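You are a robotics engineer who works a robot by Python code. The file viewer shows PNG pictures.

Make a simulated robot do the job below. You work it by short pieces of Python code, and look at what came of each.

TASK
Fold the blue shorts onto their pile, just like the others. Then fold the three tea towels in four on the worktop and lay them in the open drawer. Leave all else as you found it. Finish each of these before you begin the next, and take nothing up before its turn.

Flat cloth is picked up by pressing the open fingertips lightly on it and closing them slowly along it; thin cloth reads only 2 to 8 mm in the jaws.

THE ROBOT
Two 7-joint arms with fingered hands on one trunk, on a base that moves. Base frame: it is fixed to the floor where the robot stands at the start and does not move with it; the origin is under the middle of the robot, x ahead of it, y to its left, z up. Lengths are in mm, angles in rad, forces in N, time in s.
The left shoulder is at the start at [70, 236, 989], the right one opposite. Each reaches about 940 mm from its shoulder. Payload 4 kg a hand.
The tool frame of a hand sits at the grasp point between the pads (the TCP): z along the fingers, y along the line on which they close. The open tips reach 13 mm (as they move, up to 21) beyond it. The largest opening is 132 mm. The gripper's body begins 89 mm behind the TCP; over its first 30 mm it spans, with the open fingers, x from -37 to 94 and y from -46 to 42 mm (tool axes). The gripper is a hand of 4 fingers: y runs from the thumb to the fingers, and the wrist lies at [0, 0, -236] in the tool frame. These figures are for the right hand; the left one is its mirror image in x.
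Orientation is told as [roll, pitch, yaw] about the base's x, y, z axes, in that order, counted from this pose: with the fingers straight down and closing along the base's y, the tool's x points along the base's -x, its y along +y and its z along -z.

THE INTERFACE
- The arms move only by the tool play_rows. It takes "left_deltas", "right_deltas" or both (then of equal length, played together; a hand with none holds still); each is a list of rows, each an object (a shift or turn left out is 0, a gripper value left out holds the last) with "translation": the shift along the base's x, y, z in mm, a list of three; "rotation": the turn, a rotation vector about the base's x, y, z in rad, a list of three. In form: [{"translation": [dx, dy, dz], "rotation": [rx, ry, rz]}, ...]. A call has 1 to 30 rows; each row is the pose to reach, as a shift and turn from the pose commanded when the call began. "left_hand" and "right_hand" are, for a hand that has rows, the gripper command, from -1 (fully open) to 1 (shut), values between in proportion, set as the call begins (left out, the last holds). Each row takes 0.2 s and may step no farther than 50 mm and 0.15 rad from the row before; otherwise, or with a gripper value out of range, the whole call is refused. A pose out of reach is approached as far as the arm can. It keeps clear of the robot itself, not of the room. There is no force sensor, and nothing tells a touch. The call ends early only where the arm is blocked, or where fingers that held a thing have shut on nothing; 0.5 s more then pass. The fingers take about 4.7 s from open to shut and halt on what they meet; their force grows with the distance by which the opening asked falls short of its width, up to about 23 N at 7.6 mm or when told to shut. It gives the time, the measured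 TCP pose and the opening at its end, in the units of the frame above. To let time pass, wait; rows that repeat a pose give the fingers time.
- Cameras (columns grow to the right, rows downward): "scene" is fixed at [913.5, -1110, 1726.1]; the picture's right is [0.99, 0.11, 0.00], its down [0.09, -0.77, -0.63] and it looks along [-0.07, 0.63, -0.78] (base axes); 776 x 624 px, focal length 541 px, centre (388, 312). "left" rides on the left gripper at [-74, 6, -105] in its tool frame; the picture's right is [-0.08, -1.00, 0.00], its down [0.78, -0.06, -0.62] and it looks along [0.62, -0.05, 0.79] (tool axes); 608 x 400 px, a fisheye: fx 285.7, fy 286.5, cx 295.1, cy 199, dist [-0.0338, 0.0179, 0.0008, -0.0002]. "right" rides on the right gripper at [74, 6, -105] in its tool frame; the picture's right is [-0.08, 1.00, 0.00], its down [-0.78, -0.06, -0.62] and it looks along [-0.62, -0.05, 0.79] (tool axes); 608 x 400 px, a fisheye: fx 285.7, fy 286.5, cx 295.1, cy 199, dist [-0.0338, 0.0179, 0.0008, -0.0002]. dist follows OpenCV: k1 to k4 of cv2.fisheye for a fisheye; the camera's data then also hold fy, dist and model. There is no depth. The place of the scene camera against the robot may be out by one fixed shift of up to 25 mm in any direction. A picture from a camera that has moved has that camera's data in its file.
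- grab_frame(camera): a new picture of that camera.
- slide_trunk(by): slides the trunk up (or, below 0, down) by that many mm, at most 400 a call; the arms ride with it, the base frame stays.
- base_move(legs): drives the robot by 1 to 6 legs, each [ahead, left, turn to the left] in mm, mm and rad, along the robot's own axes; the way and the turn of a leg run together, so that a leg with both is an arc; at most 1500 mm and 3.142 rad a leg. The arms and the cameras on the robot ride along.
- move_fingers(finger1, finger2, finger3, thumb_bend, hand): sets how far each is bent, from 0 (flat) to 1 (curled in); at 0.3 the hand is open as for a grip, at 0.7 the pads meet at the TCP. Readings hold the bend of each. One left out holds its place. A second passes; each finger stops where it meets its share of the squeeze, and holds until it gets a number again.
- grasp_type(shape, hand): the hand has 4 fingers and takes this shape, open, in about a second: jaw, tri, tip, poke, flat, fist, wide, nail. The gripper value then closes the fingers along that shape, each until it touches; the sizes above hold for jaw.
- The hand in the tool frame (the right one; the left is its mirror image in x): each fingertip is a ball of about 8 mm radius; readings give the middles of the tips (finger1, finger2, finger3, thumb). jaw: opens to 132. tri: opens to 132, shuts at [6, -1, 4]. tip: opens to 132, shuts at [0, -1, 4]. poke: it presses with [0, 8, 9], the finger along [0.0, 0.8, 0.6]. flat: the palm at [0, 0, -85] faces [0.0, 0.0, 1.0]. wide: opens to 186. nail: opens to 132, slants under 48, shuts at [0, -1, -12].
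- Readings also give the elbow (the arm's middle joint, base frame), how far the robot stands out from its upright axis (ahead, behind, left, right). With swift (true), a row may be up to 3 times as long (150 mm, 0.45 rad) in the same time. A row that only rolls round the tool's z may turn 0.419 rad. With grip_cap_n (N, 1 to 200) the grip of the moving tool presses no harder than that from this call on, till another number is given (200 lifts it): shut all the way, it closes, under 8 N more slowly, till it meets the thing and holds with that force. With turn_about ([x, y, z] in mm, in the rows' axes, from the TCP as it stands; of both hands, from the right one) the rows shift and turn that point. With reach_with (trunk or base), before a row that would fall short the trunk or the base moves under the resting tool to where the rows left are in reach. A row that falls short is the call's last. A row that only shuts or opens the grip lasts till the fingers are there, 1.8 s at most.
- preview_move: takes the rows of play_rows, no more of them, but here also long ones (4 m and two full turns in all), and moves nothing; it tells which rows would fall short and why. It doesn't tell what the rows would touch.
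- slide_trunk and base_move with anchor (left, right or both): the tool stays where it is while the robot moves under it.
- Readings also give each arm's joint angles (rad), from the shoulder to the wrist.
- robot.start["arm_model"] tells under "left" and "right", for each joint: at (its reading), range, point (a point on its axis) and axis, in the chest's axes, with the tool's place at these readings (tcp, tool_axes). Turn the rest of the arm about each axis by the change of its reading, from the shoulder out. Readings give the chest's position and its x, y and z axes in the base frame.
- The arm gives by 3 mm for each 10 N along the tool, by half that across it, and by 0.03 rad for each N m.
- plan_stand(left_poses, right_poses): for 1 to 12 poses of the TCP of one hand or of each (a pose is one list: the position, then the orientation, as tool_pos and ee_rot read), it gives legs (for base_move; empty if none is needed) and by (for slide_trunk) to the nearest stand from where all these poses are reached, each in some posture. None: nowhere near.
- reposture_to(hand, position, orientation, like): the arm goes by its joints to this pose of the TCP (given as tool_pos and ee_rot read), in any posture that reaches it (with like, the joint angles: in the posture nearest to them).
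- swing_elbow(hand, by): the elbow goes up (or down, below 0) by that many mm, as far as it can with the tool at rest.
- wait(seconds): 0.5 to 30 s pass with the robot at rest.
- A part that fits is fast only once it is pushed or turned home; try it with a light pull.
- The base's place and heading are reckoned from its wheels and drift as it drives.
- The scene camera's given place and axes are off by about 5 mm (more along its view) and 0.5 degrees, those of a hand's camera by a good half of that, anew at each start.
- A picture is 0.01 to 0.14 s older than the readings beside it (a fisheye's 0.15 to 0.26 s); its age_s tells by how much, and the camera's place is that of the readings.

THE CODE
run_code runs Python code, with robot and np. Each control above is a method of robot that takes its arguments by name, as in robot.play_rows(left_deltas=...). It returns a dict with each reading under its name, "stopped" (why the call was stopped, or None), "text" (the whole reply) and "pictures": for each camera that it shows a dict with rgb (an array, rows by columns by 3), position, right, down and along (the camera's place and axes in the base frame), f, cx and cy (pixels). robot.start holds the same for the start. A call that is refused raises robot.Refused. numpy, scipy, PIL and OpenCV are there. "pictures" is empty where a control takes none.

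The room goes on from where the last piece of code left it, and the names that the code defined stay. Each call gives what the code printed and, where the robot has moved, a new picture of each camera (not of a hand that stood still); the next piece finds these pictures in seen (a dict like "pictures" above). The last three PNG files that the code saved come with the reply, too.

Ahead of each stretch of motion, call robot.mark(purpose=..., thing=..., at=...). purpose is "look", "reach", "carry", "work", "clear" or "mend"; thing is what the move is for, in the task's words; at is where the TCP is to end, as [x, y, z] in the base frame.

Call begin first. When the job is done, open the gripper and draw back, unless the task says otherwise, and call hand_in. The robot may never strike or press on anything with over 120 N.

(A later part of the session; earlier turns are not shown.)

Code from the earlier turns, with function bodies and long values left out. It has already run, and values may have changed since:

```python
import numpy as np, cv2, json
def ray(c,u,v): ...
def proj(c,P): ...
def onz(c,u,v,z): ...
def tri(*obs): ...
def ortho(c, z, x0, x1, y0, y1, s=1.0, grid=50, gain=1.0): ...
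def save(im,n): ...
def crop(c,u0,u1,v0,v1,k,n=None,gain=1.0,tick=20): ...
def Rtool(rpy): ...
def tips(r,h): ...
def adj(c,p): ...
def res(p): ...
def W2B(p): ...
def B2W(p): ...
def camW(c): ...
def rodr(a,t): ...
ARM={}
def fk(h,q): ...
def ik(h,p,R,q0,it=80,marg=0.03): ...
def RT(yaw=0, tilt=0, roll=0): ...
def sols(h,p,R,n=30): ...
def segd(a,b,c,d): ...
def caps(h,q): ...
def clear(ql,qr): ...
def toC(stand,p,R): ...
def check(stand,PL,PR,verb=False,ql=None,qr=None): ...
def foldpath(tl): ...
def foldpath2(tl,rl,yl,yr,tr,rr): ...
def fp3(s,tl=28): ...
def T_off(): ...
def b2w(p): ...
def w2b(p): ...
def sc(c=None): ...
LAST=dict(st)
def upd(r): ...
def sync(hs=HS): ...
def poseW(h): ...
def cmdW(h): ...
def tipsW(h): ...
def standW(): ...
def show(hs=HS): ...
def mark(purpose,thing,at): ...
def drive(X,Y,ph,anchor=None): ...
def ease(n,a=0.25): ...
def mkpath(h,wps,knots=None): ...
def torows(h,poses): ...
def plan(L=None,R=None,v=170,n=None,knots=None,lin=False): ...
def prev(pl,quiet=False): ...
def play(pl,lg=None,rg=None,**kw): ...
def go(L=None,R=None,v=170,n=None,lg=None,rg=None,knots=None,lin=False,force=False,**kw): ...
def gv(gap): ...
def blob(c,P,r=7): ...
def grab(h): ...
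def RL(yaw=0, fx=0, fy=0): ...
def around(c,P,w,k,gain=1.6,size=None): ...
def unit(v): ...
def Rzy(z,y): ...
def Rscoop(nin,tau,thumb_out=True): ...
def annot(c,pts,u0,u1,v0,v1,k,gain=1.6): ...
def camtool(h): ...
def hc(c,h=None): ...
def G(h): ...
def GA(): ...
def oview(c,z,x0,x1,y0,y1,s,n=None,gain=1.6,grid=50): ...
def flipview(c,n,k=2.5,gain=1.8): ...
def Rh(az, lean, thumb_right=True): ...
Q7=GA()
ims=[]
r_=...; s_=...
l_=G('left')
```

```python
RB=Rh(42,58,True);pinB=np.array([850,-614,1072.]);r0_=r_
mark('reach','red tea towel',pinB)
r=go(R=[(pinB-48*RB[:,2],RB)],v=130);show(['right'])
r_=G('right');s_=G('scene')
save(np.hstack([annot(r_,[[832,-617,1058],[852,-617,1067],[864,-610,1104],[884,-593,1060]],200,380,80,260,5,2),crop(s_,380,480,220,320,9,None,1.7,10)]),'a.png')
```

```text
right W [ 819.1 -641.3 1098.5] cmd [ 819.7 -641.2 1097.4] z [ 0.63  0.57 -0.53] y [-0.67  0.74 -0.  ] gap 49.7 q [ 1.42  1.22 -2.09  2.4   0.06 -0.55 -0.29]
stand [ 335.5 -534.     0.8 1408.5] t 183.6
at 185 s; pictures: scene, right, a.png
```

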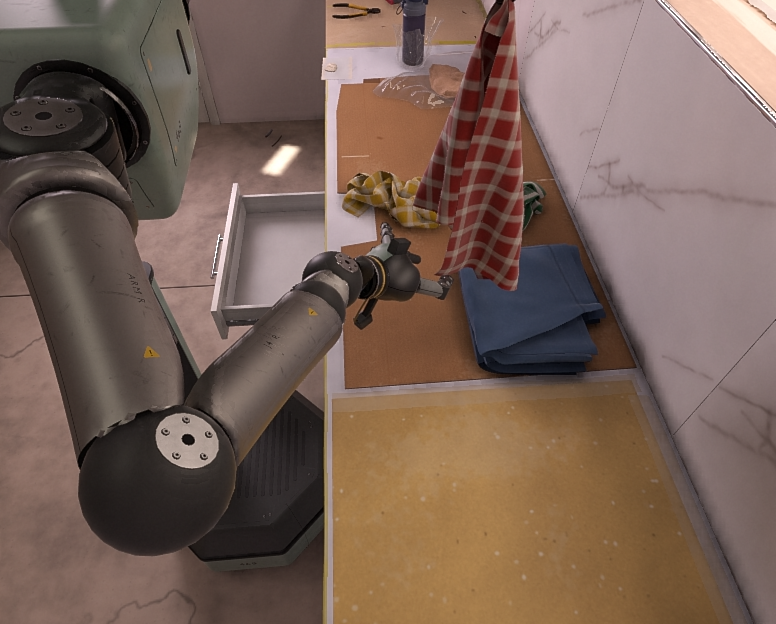

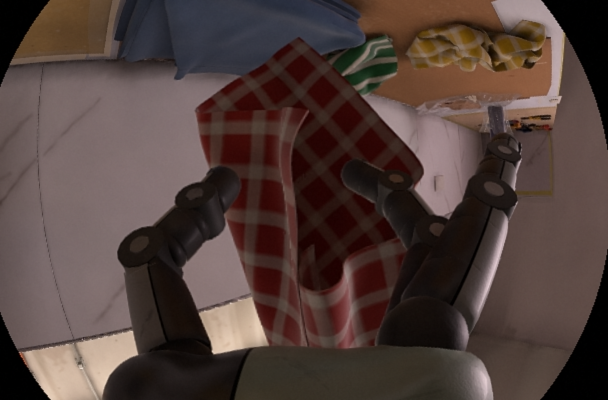

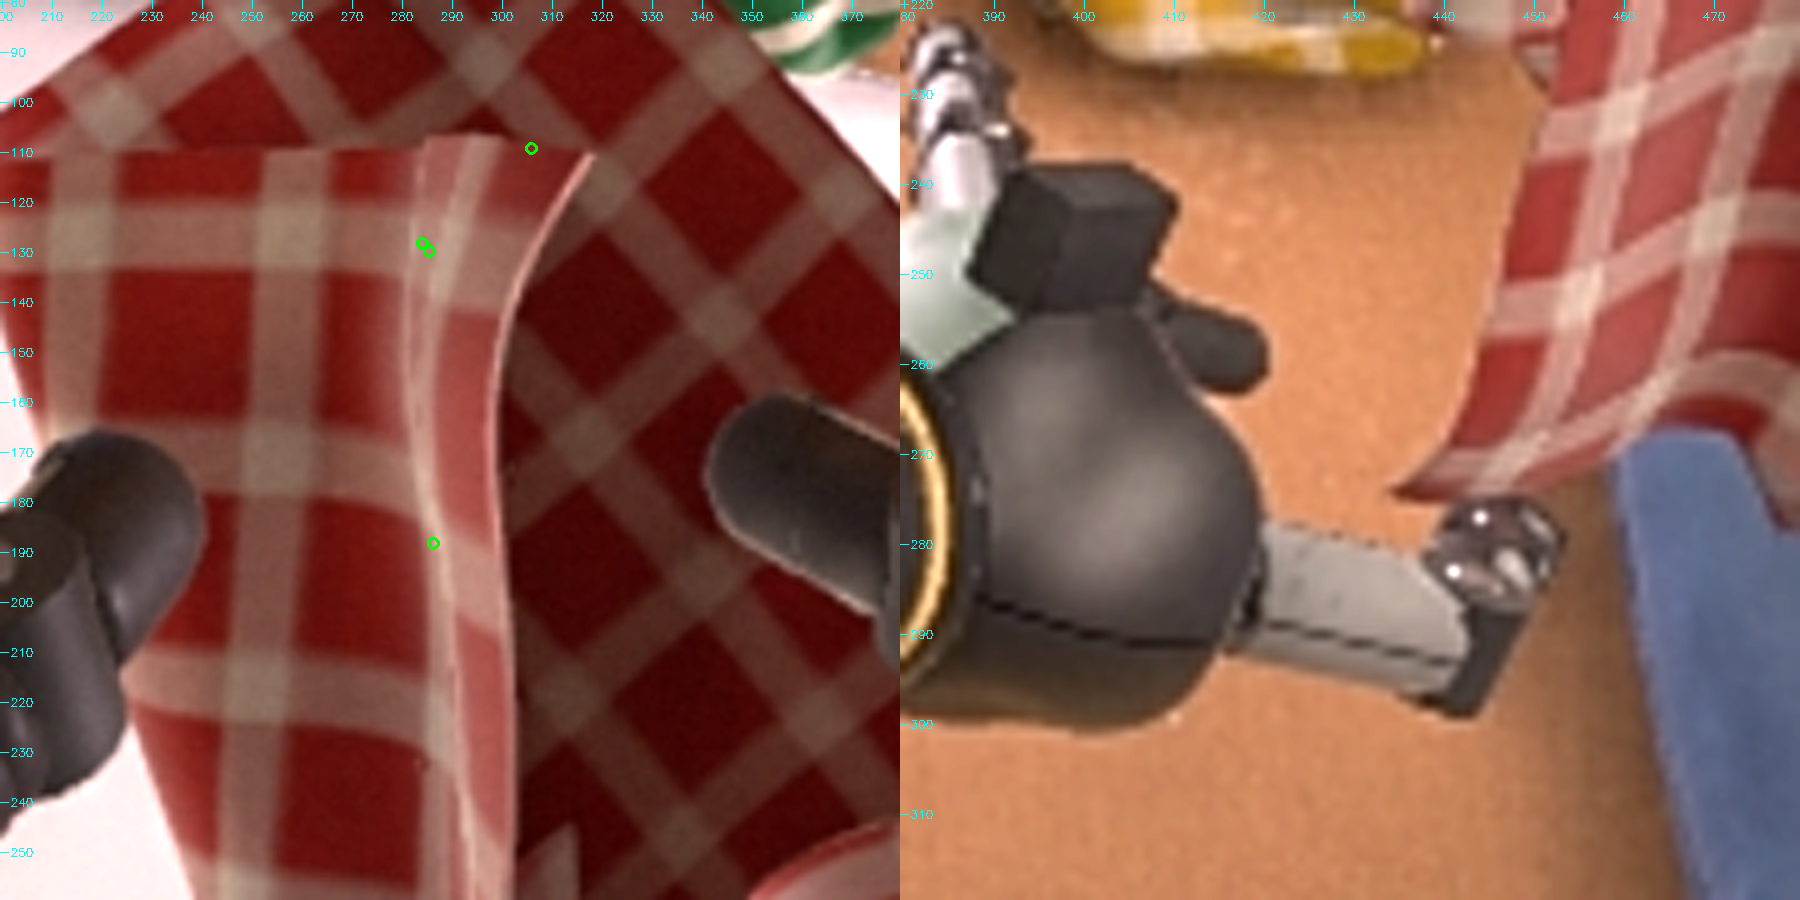

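```python
B,_=tri((r0_,293,140),(r_,318,110));c00,_2=tri((r0_,274,151),(r_,290,130));print(B,_,c00,_2)
B2,_=tri((s_,434,275),(r_,318,110));c002,_2=tri((s_,447,271),(r_,290,130));print(B2,_,c002,_2)
```

```text
[ 853.2 -586.1 1051.3] [0.0, 0.0] [ 872.6 -596.5 1062.6] [0.7, 0.7]
[ 827.7 -612.2 1058.7] [0.5, 0.5] [ 849.5 -614.6 1067.9] [0.7, 0.7]
at 185 s; pictures: none, as the robot has not moved
```

```python
pinB=np.array([846,-617,1069.]);pB=pinB-RB@np.array([0,-1,4.])
r=go(R=[pB],v=70,rg=gv(36));c1=G('right')
r=go(R=[pB],n=5,rg=1);show();c2=G('right');s_=G('scene')
save(np.hstack([crop(c1,220,360,110,260,4.5,None,2,10),crop(c2,220,360,110,260,4.5,None,2,10),crop(s_,400,500,220,327,6.31,None,1.7,10)[:675]]),'a.png')
```

```text
left W [ 894.8 -570.1 1483.2] cmd [ 895. -570. 1482.] z [ 0.37 -0.03 -0.93] y [ 0.87 -0.33  0.36] gap 0.3 q [ 2.63 -0.03 -1.99  1.3  -1.3   0.77  2.52]
right W [ 842.9 -618.2 1071.9] cmd [ 842.8 -618.5 1071.1] z [ 0.63  0.57 -0.53] y [-0.67  0.74 -0.  ] gap 0.0 q [ 1.36  1.08 -2.07  2.29  0.11 -0.57 -0.29]
stand [ 335.5 -534.     0.8 1408.5] t 189.1
at 189 s; pictures: scene, right, a.png
```

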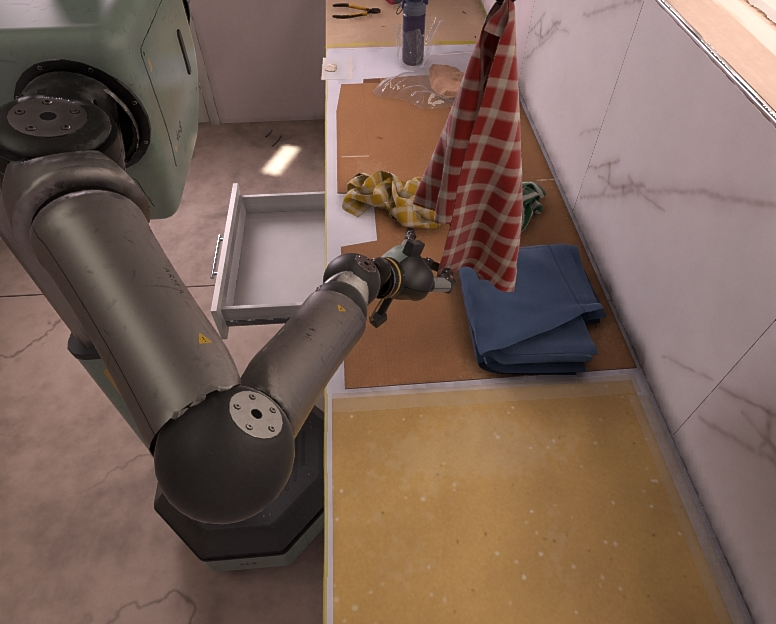

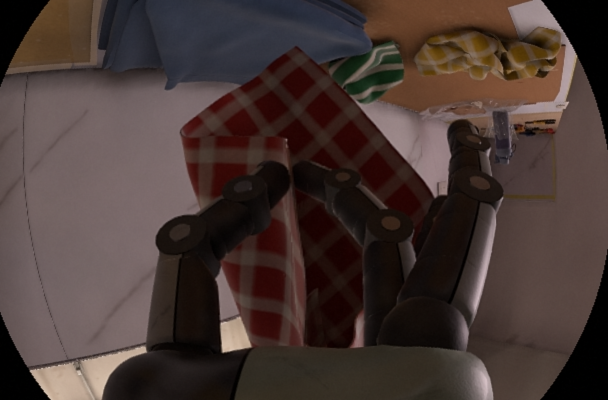

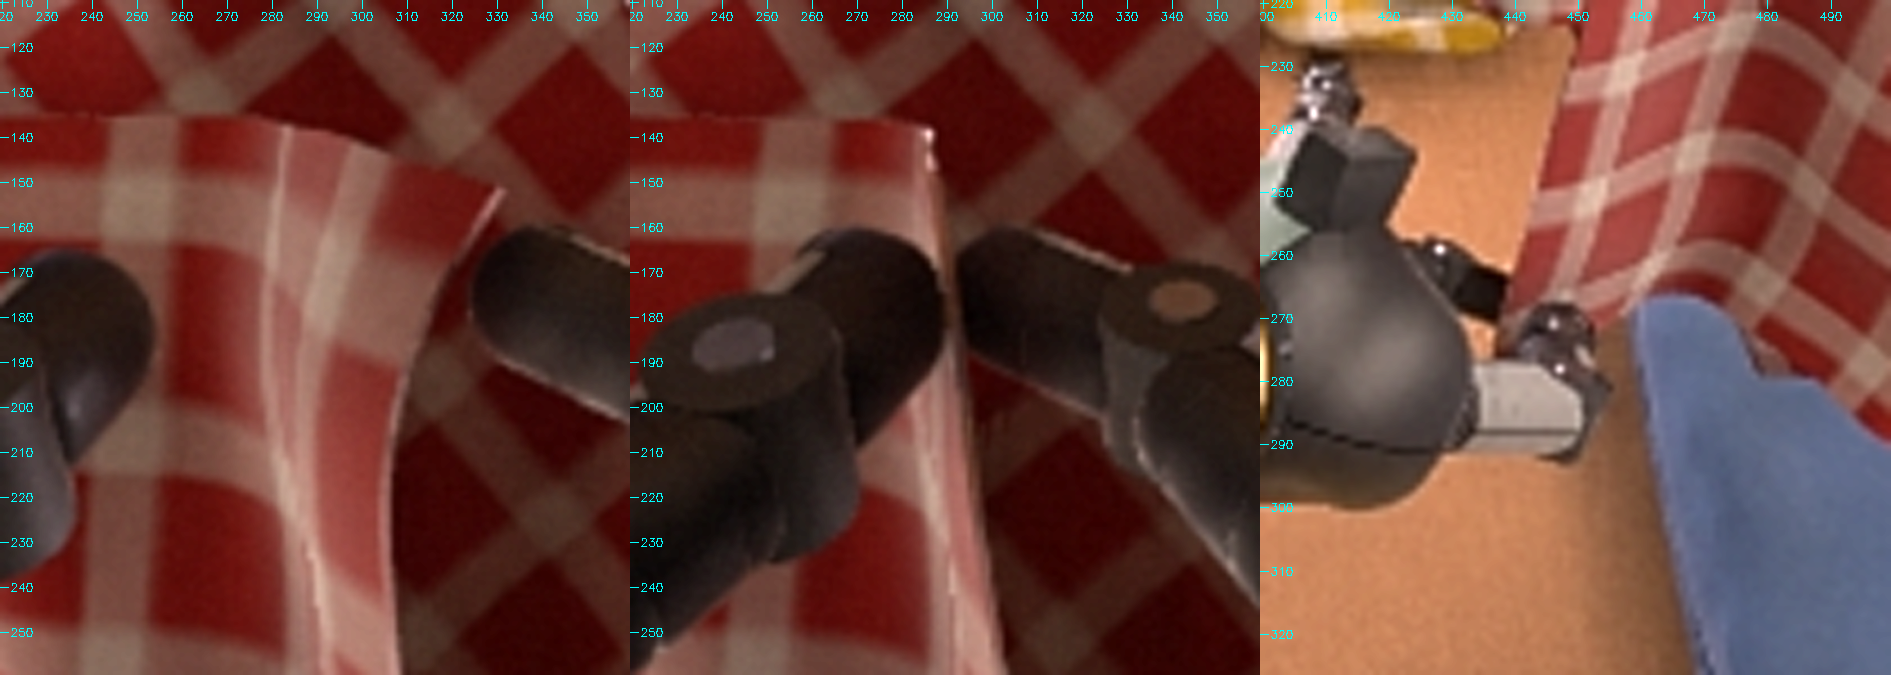

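```python
show()
cs=GA()
print(type(cs))
import inspect
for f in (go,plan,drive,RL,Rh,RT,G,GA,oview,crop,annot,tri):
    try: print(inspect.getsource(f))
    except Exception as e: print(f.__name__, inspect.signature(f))
```

```text
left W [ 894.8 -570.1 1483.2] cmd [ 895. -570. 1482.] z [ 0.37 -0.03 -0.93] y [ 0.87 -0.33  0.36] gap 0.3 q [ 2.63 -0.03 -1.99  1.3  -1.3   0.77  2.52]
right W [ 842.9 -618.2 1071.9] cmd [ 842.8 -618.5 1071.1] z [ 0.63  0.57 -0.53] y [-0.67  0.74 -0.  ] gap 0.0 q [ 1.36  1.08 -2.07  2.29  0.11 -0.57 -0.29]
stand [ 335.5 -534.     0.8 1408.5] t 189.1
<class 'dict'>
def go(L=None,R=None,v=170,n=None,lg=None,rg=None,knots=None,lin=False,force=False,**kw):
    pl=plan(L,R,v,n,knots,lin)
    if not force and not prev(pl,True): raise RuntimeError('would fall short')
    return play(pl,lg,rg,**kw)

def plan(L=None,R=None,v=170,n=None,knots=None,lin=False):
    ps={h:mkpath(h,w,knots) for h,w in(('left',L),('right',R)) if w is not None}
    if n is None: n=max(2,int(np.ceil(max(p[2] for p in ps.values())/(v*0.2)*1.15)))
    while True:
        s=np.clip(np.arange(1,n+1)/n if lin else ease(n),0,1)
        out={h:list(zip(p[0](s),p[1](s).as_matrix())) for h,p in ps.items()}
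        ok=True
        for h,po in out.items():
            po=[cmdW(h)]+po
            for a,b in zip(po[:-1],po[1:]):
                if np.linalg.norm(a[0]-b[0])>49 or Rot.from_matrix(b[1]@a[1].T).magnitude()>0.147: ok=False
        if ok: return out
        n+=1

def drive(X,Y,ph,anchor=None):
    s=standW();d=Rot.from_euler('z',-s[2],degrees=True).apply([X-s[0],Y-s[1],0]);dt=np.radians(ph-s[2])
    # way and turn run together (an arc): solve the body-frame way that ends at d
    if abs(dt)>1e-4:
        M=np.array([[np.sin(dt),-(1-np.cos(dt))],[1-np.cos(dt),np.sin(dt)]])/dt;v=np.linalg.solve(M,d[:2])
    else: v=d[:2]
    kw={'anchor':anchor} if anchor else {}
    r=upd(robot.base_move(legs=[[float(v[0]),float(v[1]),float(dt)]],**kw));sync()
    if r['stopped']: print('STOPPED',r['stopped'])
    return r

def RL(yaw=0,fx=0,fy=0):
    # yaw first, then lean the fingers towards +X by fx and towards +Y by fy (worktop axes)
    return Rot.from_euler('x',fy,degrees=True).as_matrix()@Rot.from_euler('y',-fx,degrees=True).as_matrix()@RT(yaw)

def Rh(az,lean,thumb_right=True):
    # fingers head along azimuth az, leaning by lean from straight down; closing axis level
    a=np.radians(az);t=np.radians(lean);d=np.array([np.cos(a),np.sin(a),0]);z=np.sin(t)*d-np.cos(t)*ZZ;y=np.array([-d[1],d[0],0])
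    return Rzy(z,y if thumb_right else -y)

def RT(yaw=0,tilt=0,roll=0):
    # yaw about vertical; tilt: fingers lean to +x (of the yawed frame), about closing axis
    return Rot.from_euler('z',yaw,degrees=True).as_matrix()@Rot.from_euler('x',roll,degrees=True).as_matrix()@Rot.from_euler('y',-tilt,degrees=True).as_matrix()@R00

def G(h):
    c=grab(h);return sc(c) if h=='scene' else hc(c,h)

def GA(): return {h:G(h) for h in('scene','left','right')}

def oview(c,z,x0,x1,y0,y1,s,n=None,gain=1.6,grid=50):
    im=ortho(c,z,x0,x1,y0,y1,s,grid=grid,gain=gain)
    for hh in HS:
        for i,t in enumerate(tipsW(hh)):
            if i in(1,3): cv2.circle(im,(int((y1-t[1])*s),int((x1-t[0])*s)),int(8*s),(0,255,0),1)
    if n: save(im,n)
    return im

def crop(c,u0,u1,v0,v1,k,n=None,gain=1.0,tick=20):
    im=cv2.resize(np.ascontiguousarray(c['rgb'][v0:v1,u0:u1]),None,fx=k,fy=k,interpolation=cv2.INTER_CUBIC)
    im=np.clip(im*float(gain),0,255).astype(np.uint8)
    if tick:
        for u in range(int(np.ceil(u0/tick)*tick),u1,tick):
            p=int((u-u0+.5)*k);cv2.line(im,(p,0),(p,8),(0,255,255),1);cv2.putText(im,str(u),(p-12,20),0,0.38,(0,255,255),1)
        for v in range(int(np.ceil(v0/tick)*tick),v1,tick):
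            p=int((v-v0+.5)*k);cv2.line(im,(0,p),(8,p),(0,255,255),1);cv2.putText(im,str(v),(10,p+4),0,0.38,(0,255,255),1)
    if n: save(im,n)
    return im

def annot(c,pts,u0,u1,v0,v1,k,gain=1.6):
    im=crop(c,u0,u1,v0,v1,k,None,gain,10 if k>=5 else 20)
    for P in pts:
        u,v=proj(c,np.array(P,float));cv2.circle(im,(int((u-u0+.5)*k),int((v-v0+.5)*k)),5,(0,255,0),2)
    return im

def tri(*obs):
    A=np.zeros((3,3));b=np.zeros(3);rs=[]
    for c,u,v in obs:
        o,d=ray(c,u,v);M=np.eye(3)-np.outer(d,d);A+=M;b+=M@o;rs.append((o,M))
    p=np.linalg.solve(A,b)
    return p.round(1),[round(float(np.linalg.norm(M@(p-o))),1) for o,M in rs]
at 189 s; pictures: none, as the robot has not moved
```

```python
cs=GA()
crop(cs['scene'],0,776,0,624,1,'s.png',1.3,50) if False else save(np.clip(cs['scene']['rgb']*1.3,0,255).astype(np.uint8),'s.png')
save(np.clip(cs['left']['rgb']*1.3,0,255).astype(np.uint8),'l.png')
save(np.clip(cs['right']['rgb']*1.3,0,255).astype(np.uint8),'r.png')
```

```text
at 189 s; pictures: s.png, l.png, r.png
```

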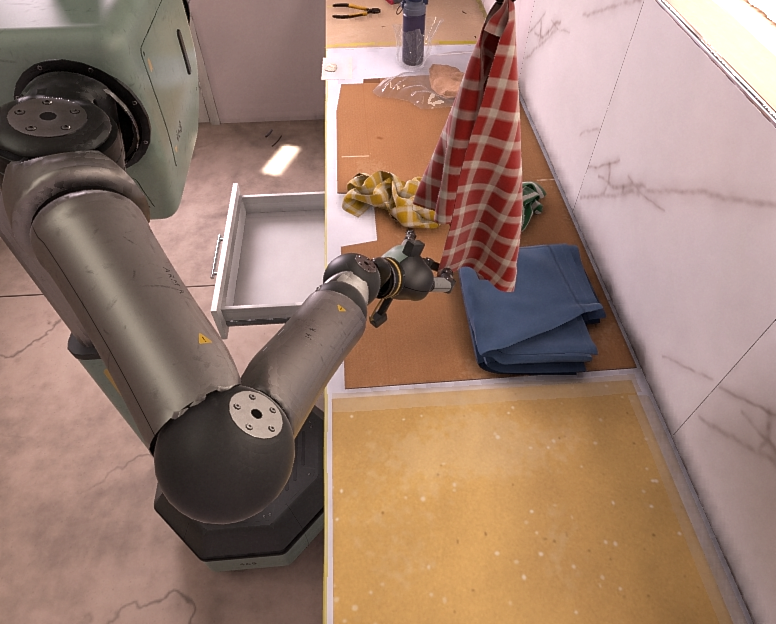

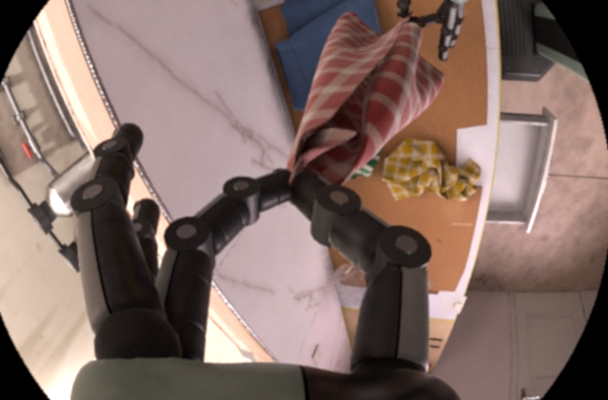

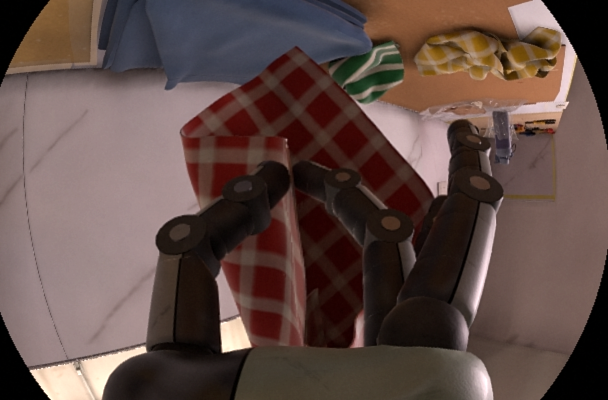

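```python
def simpath(pl,stand=None,quiet=False,step=1):
    st=standW() if stand is None else stand
    q={h:np.array(LAST[h+'_joints'] if h+'_joints' in LAST else 0) for h in('left','right')}
    return q
print([k for k in LAST.keys()])
Lw=[([850,-560,1450],RL(220,12,0)),([710,-600,1240],RL(180,0,0))]
Rw=[([800,-830,1190],RL(70,15,5)),([710,-1000,1240],RL(90,0,-8))]
pl=plan(Lw,Rw,v=130,knots=[0.5,1])
print(len(pl['left']),[round(float(np.linalg.norm(a[0]-b[0]))) for a,b in zip(pl['left'],pl['right'])])
prev(pl)
```

```text
['stopped', 'text', 'clock', 'left_tool_pos', 'left_ee_rot', 'left_finger_gap', 'left_shape', 'left_bend', 'left_fingertips', 'left_joint angles', 'left_elbow', 'right_tool_pos', 'right_ee_rot', 'right_finger_gap', 'right_shape', 'right_bend', 'right_fingertips', 'right_joint angles', 'right_elbow', 'trunk travel left (down, up)', 'robot x, y, heading', 'stands out', 'chest position', 'chest axes', 'pictures', 'arm_model', "left joints allow a turn about the tool's z of", "right joints allow a turn about the tool's z of"]
28 [415, 411, 406, 401, 394, 388, 382, 377, 374, 372, 372, 373, 375, 378, 381, 383, 383, 383, 382, 382, 382, 384, 386, 390, 393, 396, 398, 400]
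n 28 right hand would fall short: row 21, 22, 23, 24, 25, 26, 27, 28 (row 21: joint 3, 5 at its end (1 is at the shoulder); short by 13.0 mm and 0.035 rad; another posture of the arm reaches the last pose; with reach_with the robot looks for a place from which the rows are in reach)
at 189 s; pictures: scene
```

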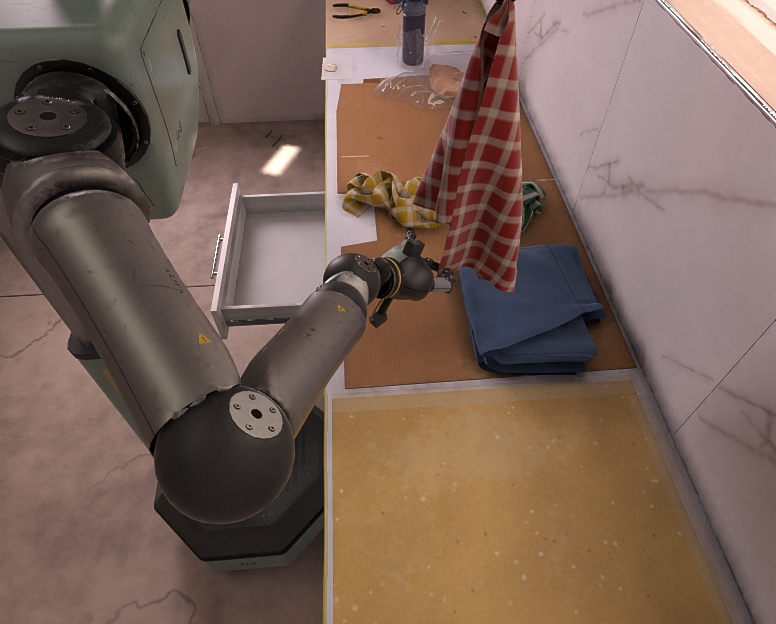

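```python
def tryp(Lw,Rw,knots=None,n=28):
    pl=plan(Lw,Rw,n=n,knots=knots);return prev(pl)
for yaw,fx,fy in[(90,20,-8),(90,25,0),(70,20,0),(60,10,0),(90,15,10),(75,25,-10)]:
    print('==',yaw,fx,fy)
    Lw=[([850,-560,1450],RL(220,12,0)),([720,-600,1230],RL(180,10,0)),([700,-600,1170],RL(180,10,0)),([835,-600,1010],RL(180,0,0)),([680,-600,875],RL(180,0,0))]
    Rw=[([800,-830,1190],RL(60,30,10)),([720,-1000,1230],RL(yaw,fx,fy)),([700,-1000,1170],RL(yaw,fx,fy)),([835,-1000,1010],RL(yaw,0,fy)),([680,-1000,875],RL(yaw,0,0))]
    tryp(Lw,Rw,[.25,.5,.6,.8,1],40)
print(ARM['right']['rng'].round(2),ARM['left']['rng'].round(2))
```

```text
== 90 20 -8
n 40 right hand would fall short: row 12, 13, 14, 15, 16, 17, 18, 19, 20 (row 12: joint 5 at its end (1 is at the shoulder); short by 45.0 mm and 0.14 rad; another posture of the arm reaches the last pose; with reach_with the robot looks for a place from which the rows are in reach)
== 90 25 0
n 40 every row is in reach
== 70 20 0
n 40 every row is in reach
== 60 10 0
n 40 right hand would fall short: row 12, 13, 14, 15, 16, 17, 18, 19, 20 (row 12: joint 5 at its end (1 is at the shoulder); short by 44.0 mm and 0.07 rad; another posture of the arm reaches the last pose; with reach_with the robot looks for a place from which the rows are in reach)
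== 90 15 10
n 40 every row is in reach
== 75 25 -10
n 40 right hand would fall short: row 17, 20 (row 17: joint 4, 5 at its end (1 is at the shoulder); short by 24.0 mm and 0.0 rad; another posture of the arm reaches the last pose; with reach_with the robot looks for a place from which the rows are in reach)
[[-1.15  2.97]
 [-0.4   2.57]
 [-2.57  2.57]
 [ 0.03  2.51]
 [-1.47  1.47]
 [-2.01  2.01]
 [-3.    3.  ]] [[-1.15  2.97]
 [-0.4   2.57]
 [-2.57  2.57]
 [ 0.03  2.51]
 [-1.47  1.47]
 [-2.01  2.01]
 [-3.    3.  ]]
at 189 s; pictures: scene
```

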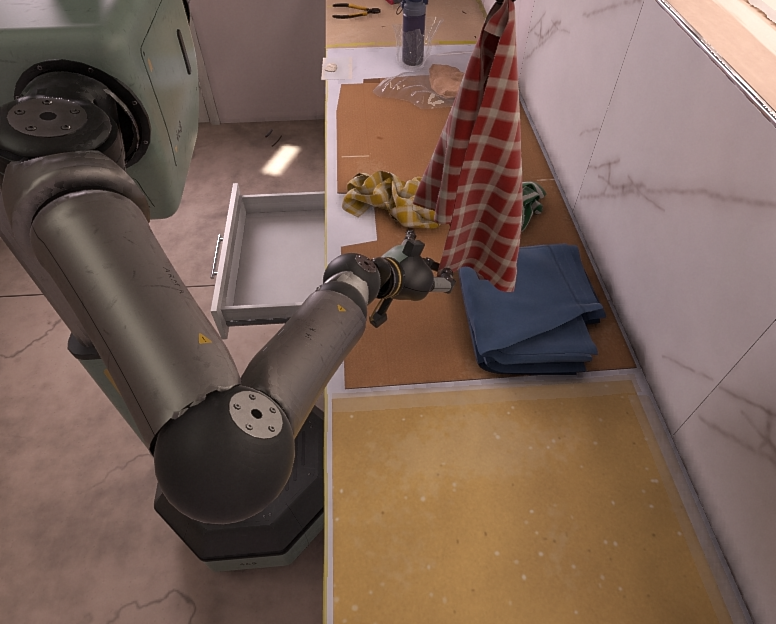

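```python
mark('work','red tea towel: spread its long edge',[725,-1000,1235])
Lw=[([850,-560,1450],RL(220,12,0)),([725,-600,1235],RL(180,10,0))]
Rw=[([800,-830,1190],RL(60,30,10)),([725,-1000,1235],RL(90,25,0))]
go(Lw,Rw,n=24,knots=[.5,1])
show()
cs=GA()
for h in cs: save(np.clip(cs[h]['rgb']*1.3,0,255).astype(np.uint8),h[0]+'.png')
```

```text
left W [ 724.  -600.1 1235.4] cmd [ 725. -600. 1235.] z [ 0.17  0.   -0.99] y [ 0. -1. -0.] gap 0.3 q [ 2.44 -0.02 -1.9   2.04 -0.94  0.47  2.08]
right W [  724.7 -1000.1  1235.4] cmd [  725. -1000.  1235.] z [ 0.42 -0.   -0.91] y [-0.91  0.   -0.42] gap 0.0 q [ 1.25  1.9  -0.87  2.37 -1.39  0.12 -0.99]
stand [ 335.5 -534.     0.8 1408.6] t 194.4
at 196 s; pictures: scene, right, left, s.png, l.png, r.png
```

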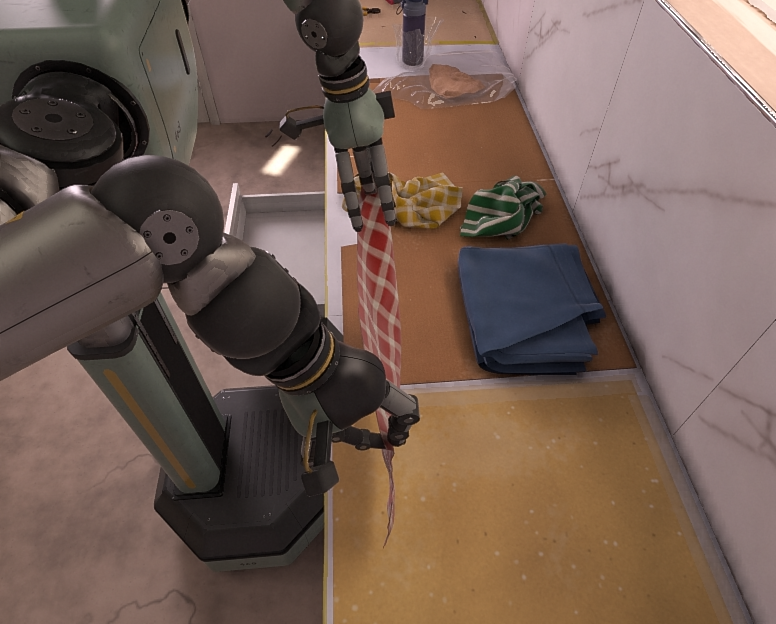

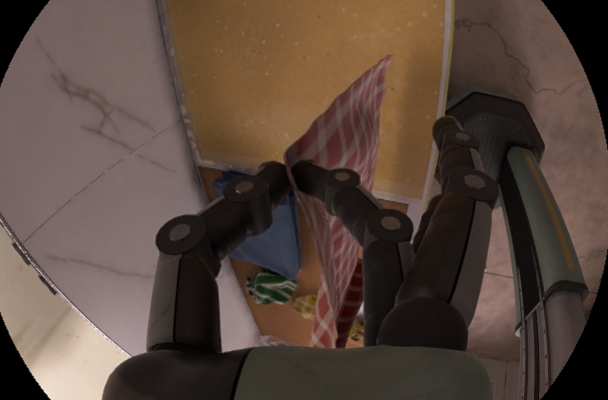

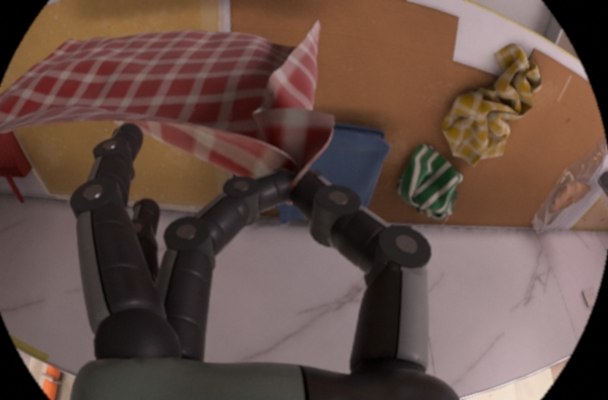

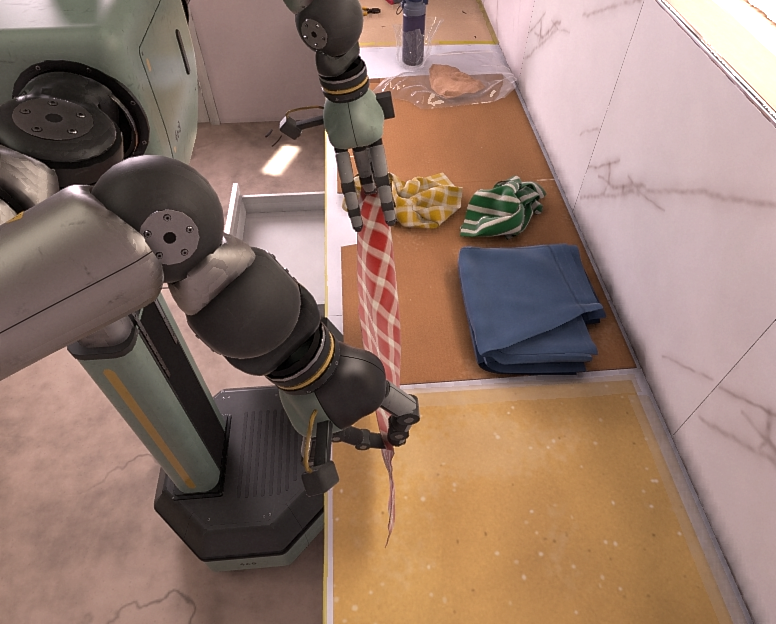

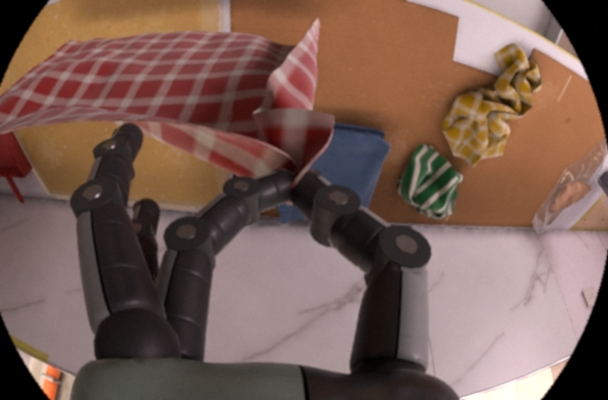

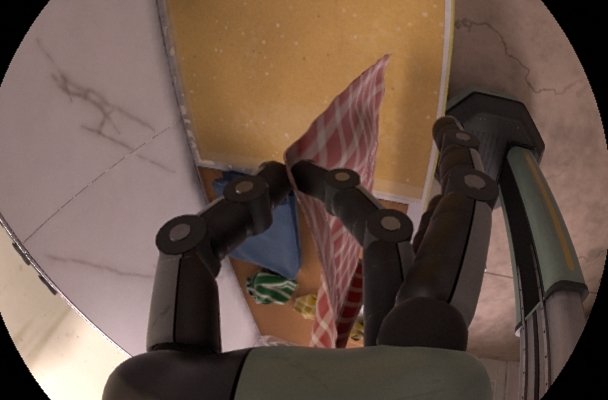

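```python
print('C',tri((cs['scene'],386,547),(cs['right'],388,54)))
crop(cs['left'],200,400,0,220,4,'l.png',1.5)
crop(cs['right'],260,420,200,360,5,'r.png',1.8)
crop(cs['scene'],320,440,160,400,4,'s.png',1.3)
for z in (900,915,930): print(z,onz(cs['left'],317,18,z), onz(cs['left'],66,42,z),onz(cs['left'],190,31,z))
```

```text
C (array([  717.6, -1023.3,   976.1]), [0.8, 0.8])
900 [ 712.63718901 -566.01803134  900.        ] [  718.88429663 -1012.66714555   900.        ] [ 736.66478868 -756.65345121  900.        ]
915 [ 709.70784592 -567.1735114   915.        ] [ 715.73562482 -998.14129174  915.        ] [ 732.89186435 -751.11594214  915.        ]
930 [ 706.77850283 -568.32899147  930.        ] [ 712.58695301 -983.61543792  930.        ] [ 729.11894003 -745.57843306  930.        ]
at 196 s; pictures: l.png, r.png, s.png
```

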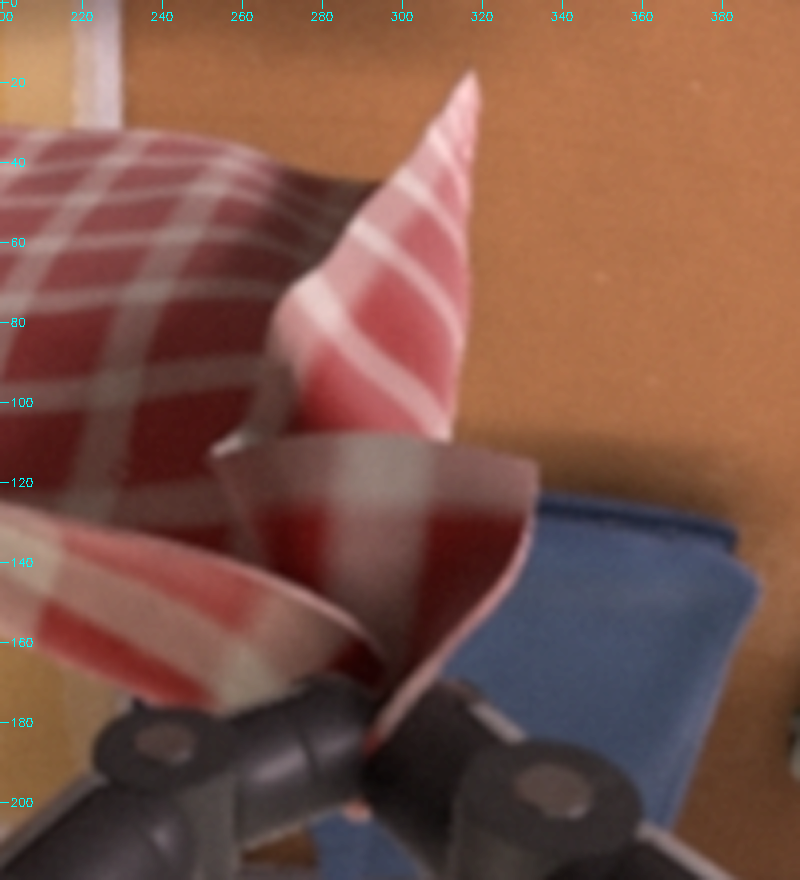

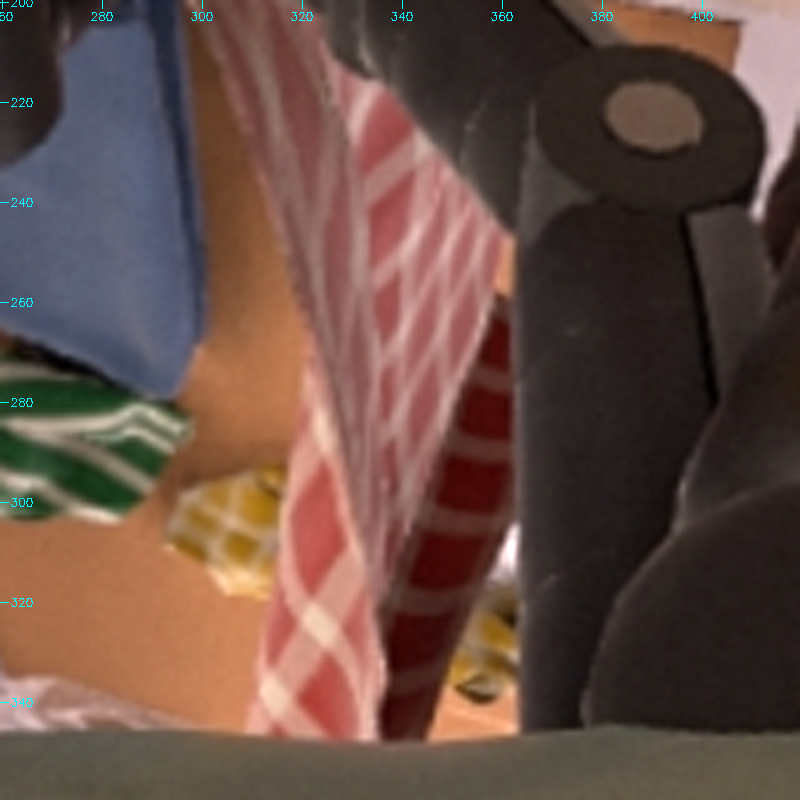

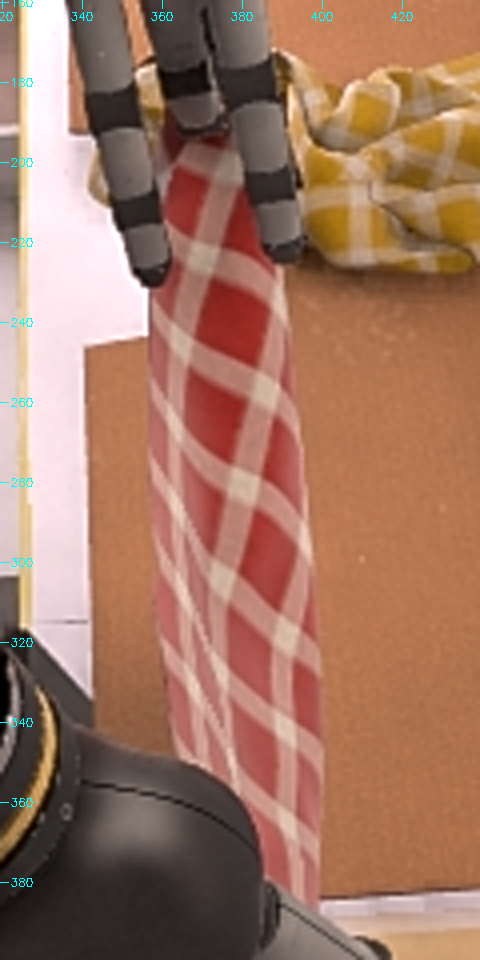

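```python
XZ=[(850,1165),(880,1105),(800,1062),(710,1010),(672,972)]
Lw=[([x,-600,z],RL(y,f,0)) for (x,z),y,f in zip(XZ,[172,168,165,165,165],[10,10,8,5,5])]
Rw=[([x,-1007,z],RL(90,f,0)) for (x,z),f in zip(XZ,[20,15,12,10,8])]
Lw2=Lw+[([740,-600,965],RL(170,0,0)),([815,-600,875],RL(175,-5,0))]
Rw2=Rw+[([740,-1007,965],RL(90,0,0)),([815,-1007,875],RL(90,-15,0))]
if tryp(Lw2,Rw2,None,40):
    mark('work','red tea towel: lay lower half for first fold',[672,-1007,972])
    go(Lw,Rw,v=120)
    show()
    cs=GA()
    oview(cs['scene'],856,600,1000,-1100,-480,1.5,'s.png',1.3)
```

```text
n 40 every row is in reach
left W [ 672.2 -599.6  973.1] cmd [ 672. -600.  972.] z [ 0.08  0.   -1.  ] y [-0.26 -0.97 -0.03] gap 0.0 q [ 1.7  -0.18 -2.09  1.94 -1.06 -0.14  1.79]
right W [  672.  -1006.7   973. ] cmd [  672. -1007.   972.] z [ 0.14 -0.   -0.99] y [-0.99 -0.   -0.14] gap 0.0 q [-0.09  1.84 -0.62  2.17 -0.69 -0.21 -1.11]
stand [ 335.5 -534.     0.8 1407.6] t 202.3
at 202 s; pictures: scene, right, left, s.png
```

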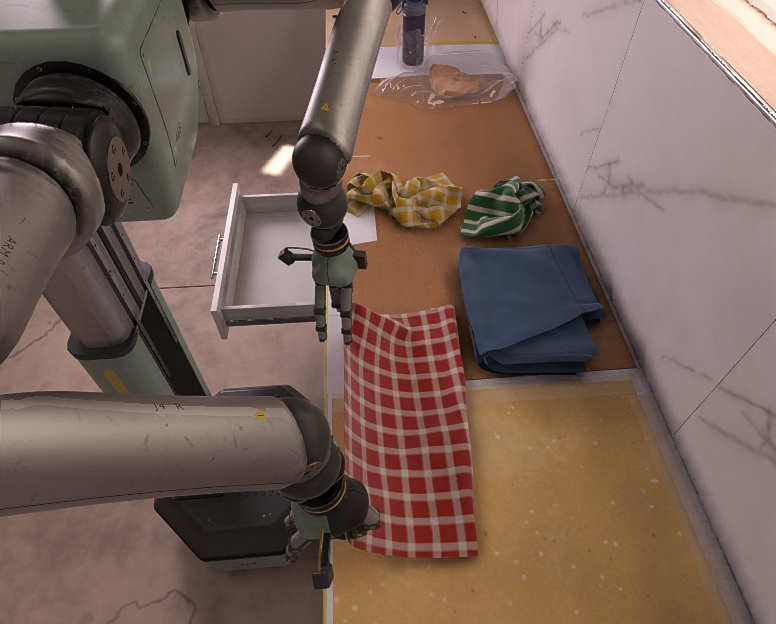

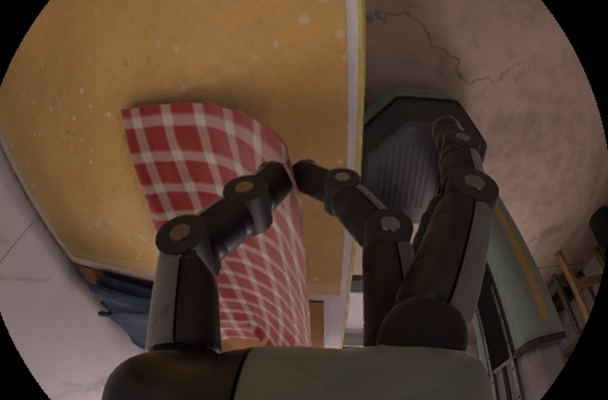

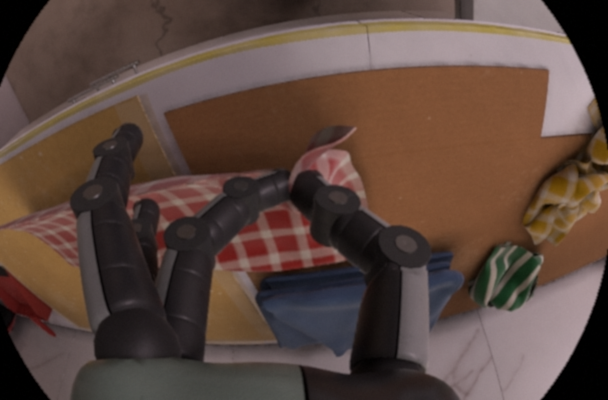

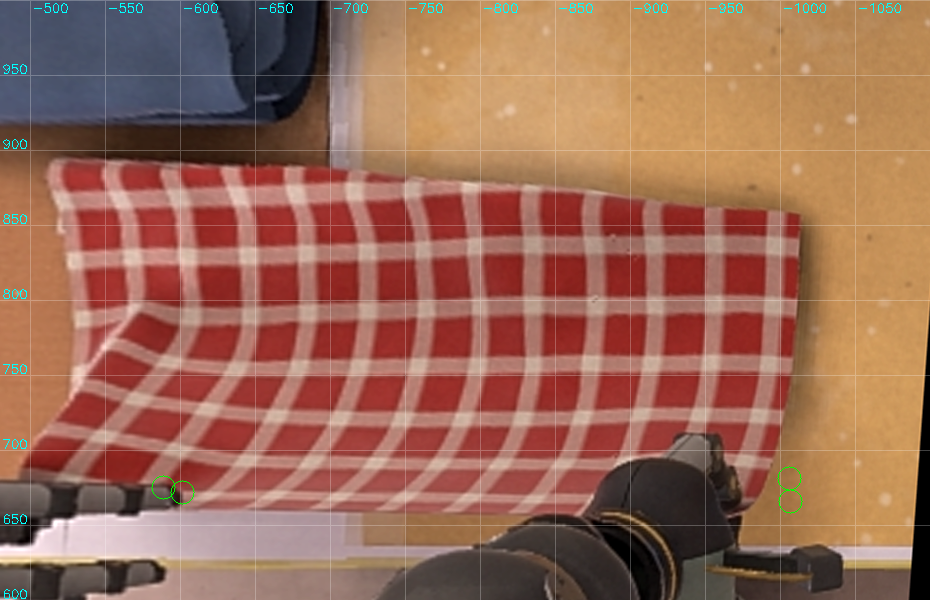

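```python
crop(cs['scene'],330,500,290,400,6,'s.png',1.4)
crop(cs['right'],100,320,80,240,5,'r.png',1.8)
crop(cs['left'],200,420,110,290,5,'l.png',1.7)
```

```text
at 202 s; pictures: s.png, r.png, l.png
```

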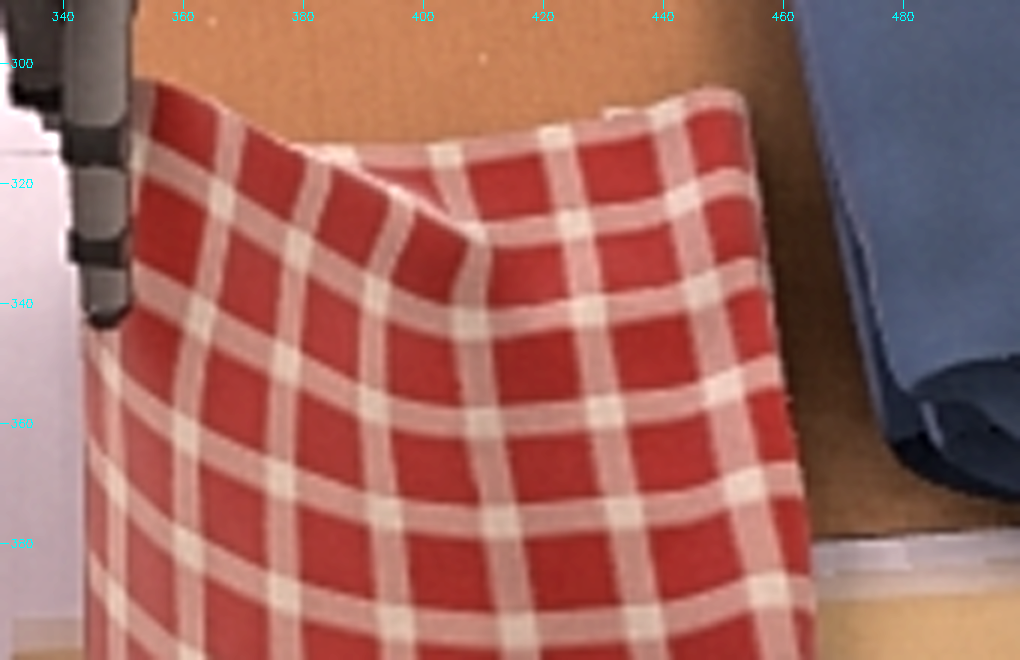

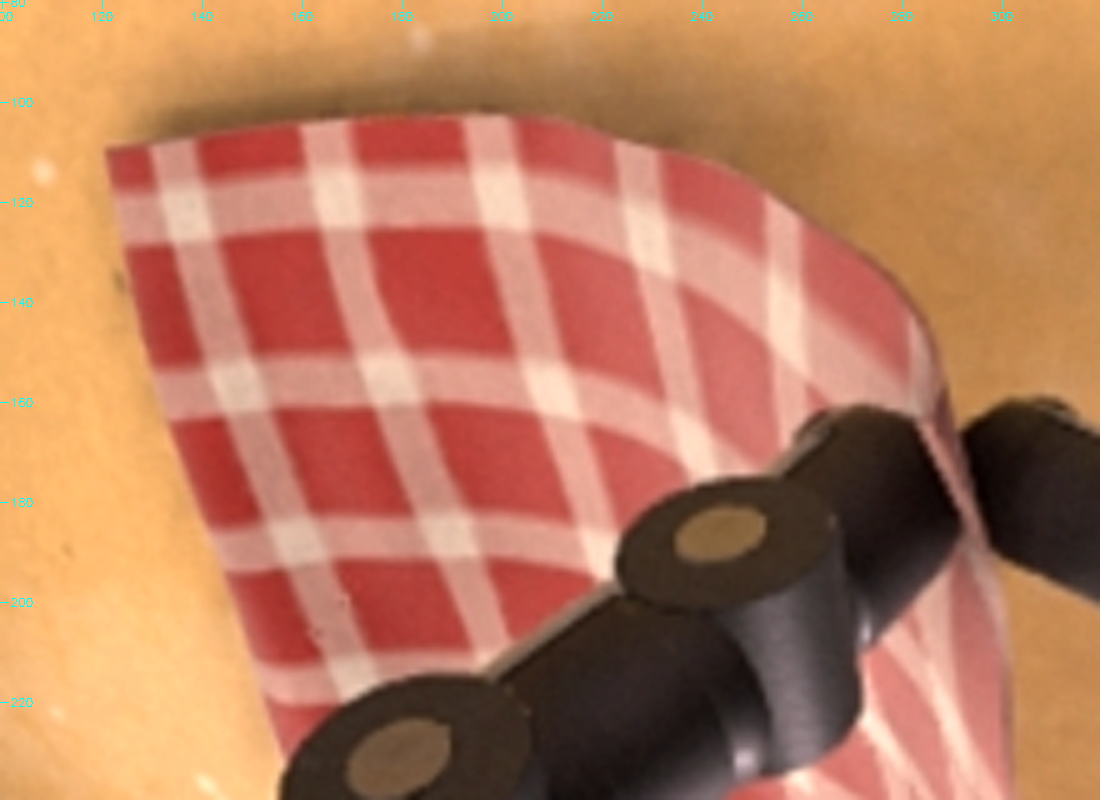

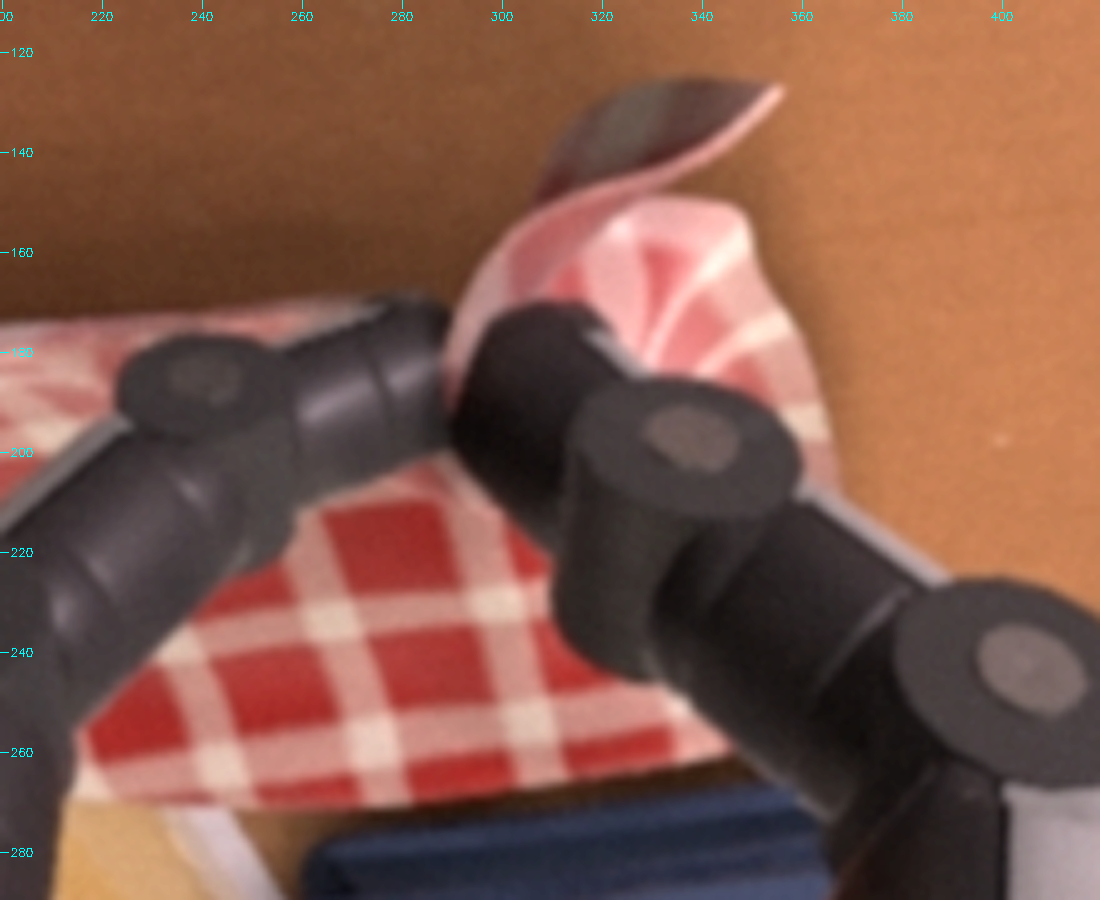

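```python
Lw=[([690,-600,1100],RL(130,12,0)),([705,-600,1228],RL(95,22,0))]
Rw=[([690,-1007,1100],RL(90,18,0)),([705,-1007,1228],RL(90,27,0))]
Lw2=Lw+[([860,-600,1020],RL(90,5,0)),([720,-600,875],RL(90,5,0))]
Rw2=Rw+[([860,-1007,1020],RL(90,5,0)),([720,-1007,875],RL(90,5,0))]
if tryp(Lw2,Rw2,None,40):
    mark('mend','red tea towel: lift the tucked edge clear',[705,-1007,1228])
    go(Lw,Rw,v=130)
    show()
    cs=GA()
    crop(cs['left'],0,608,0,400,2,'l.png',1.5)
    crop(cs['right'],0,608,0,400,2,'r.png',1.5)
```

```text
n 40 every row is in reach
left W [ 705.5 -600.3 1228.9] cmd [ 705. -600. 1228.] z [ 0.38  0.   -0.93] y [-0.92 -0.08 -0.37] gap 0.0 q [ 2.34 -0.07 -1.71  2.18 -1.22  0.22  0.76]
right W [  705.1 -1007.   1229.2] cmd [  705. -1007.  1228.] z [ 0.45 -0.   -0.89] y [-0.89 -0.   -0.45] gap 0.0 q [ 0.68  2.34 -0.76  2.44 -0.74  0.17 -1.  ]
stand [ 335.5 -534.     0.8 1408.2] t 206.6
at 208 s; pictures: scene, right, left, l.png, r.png
```

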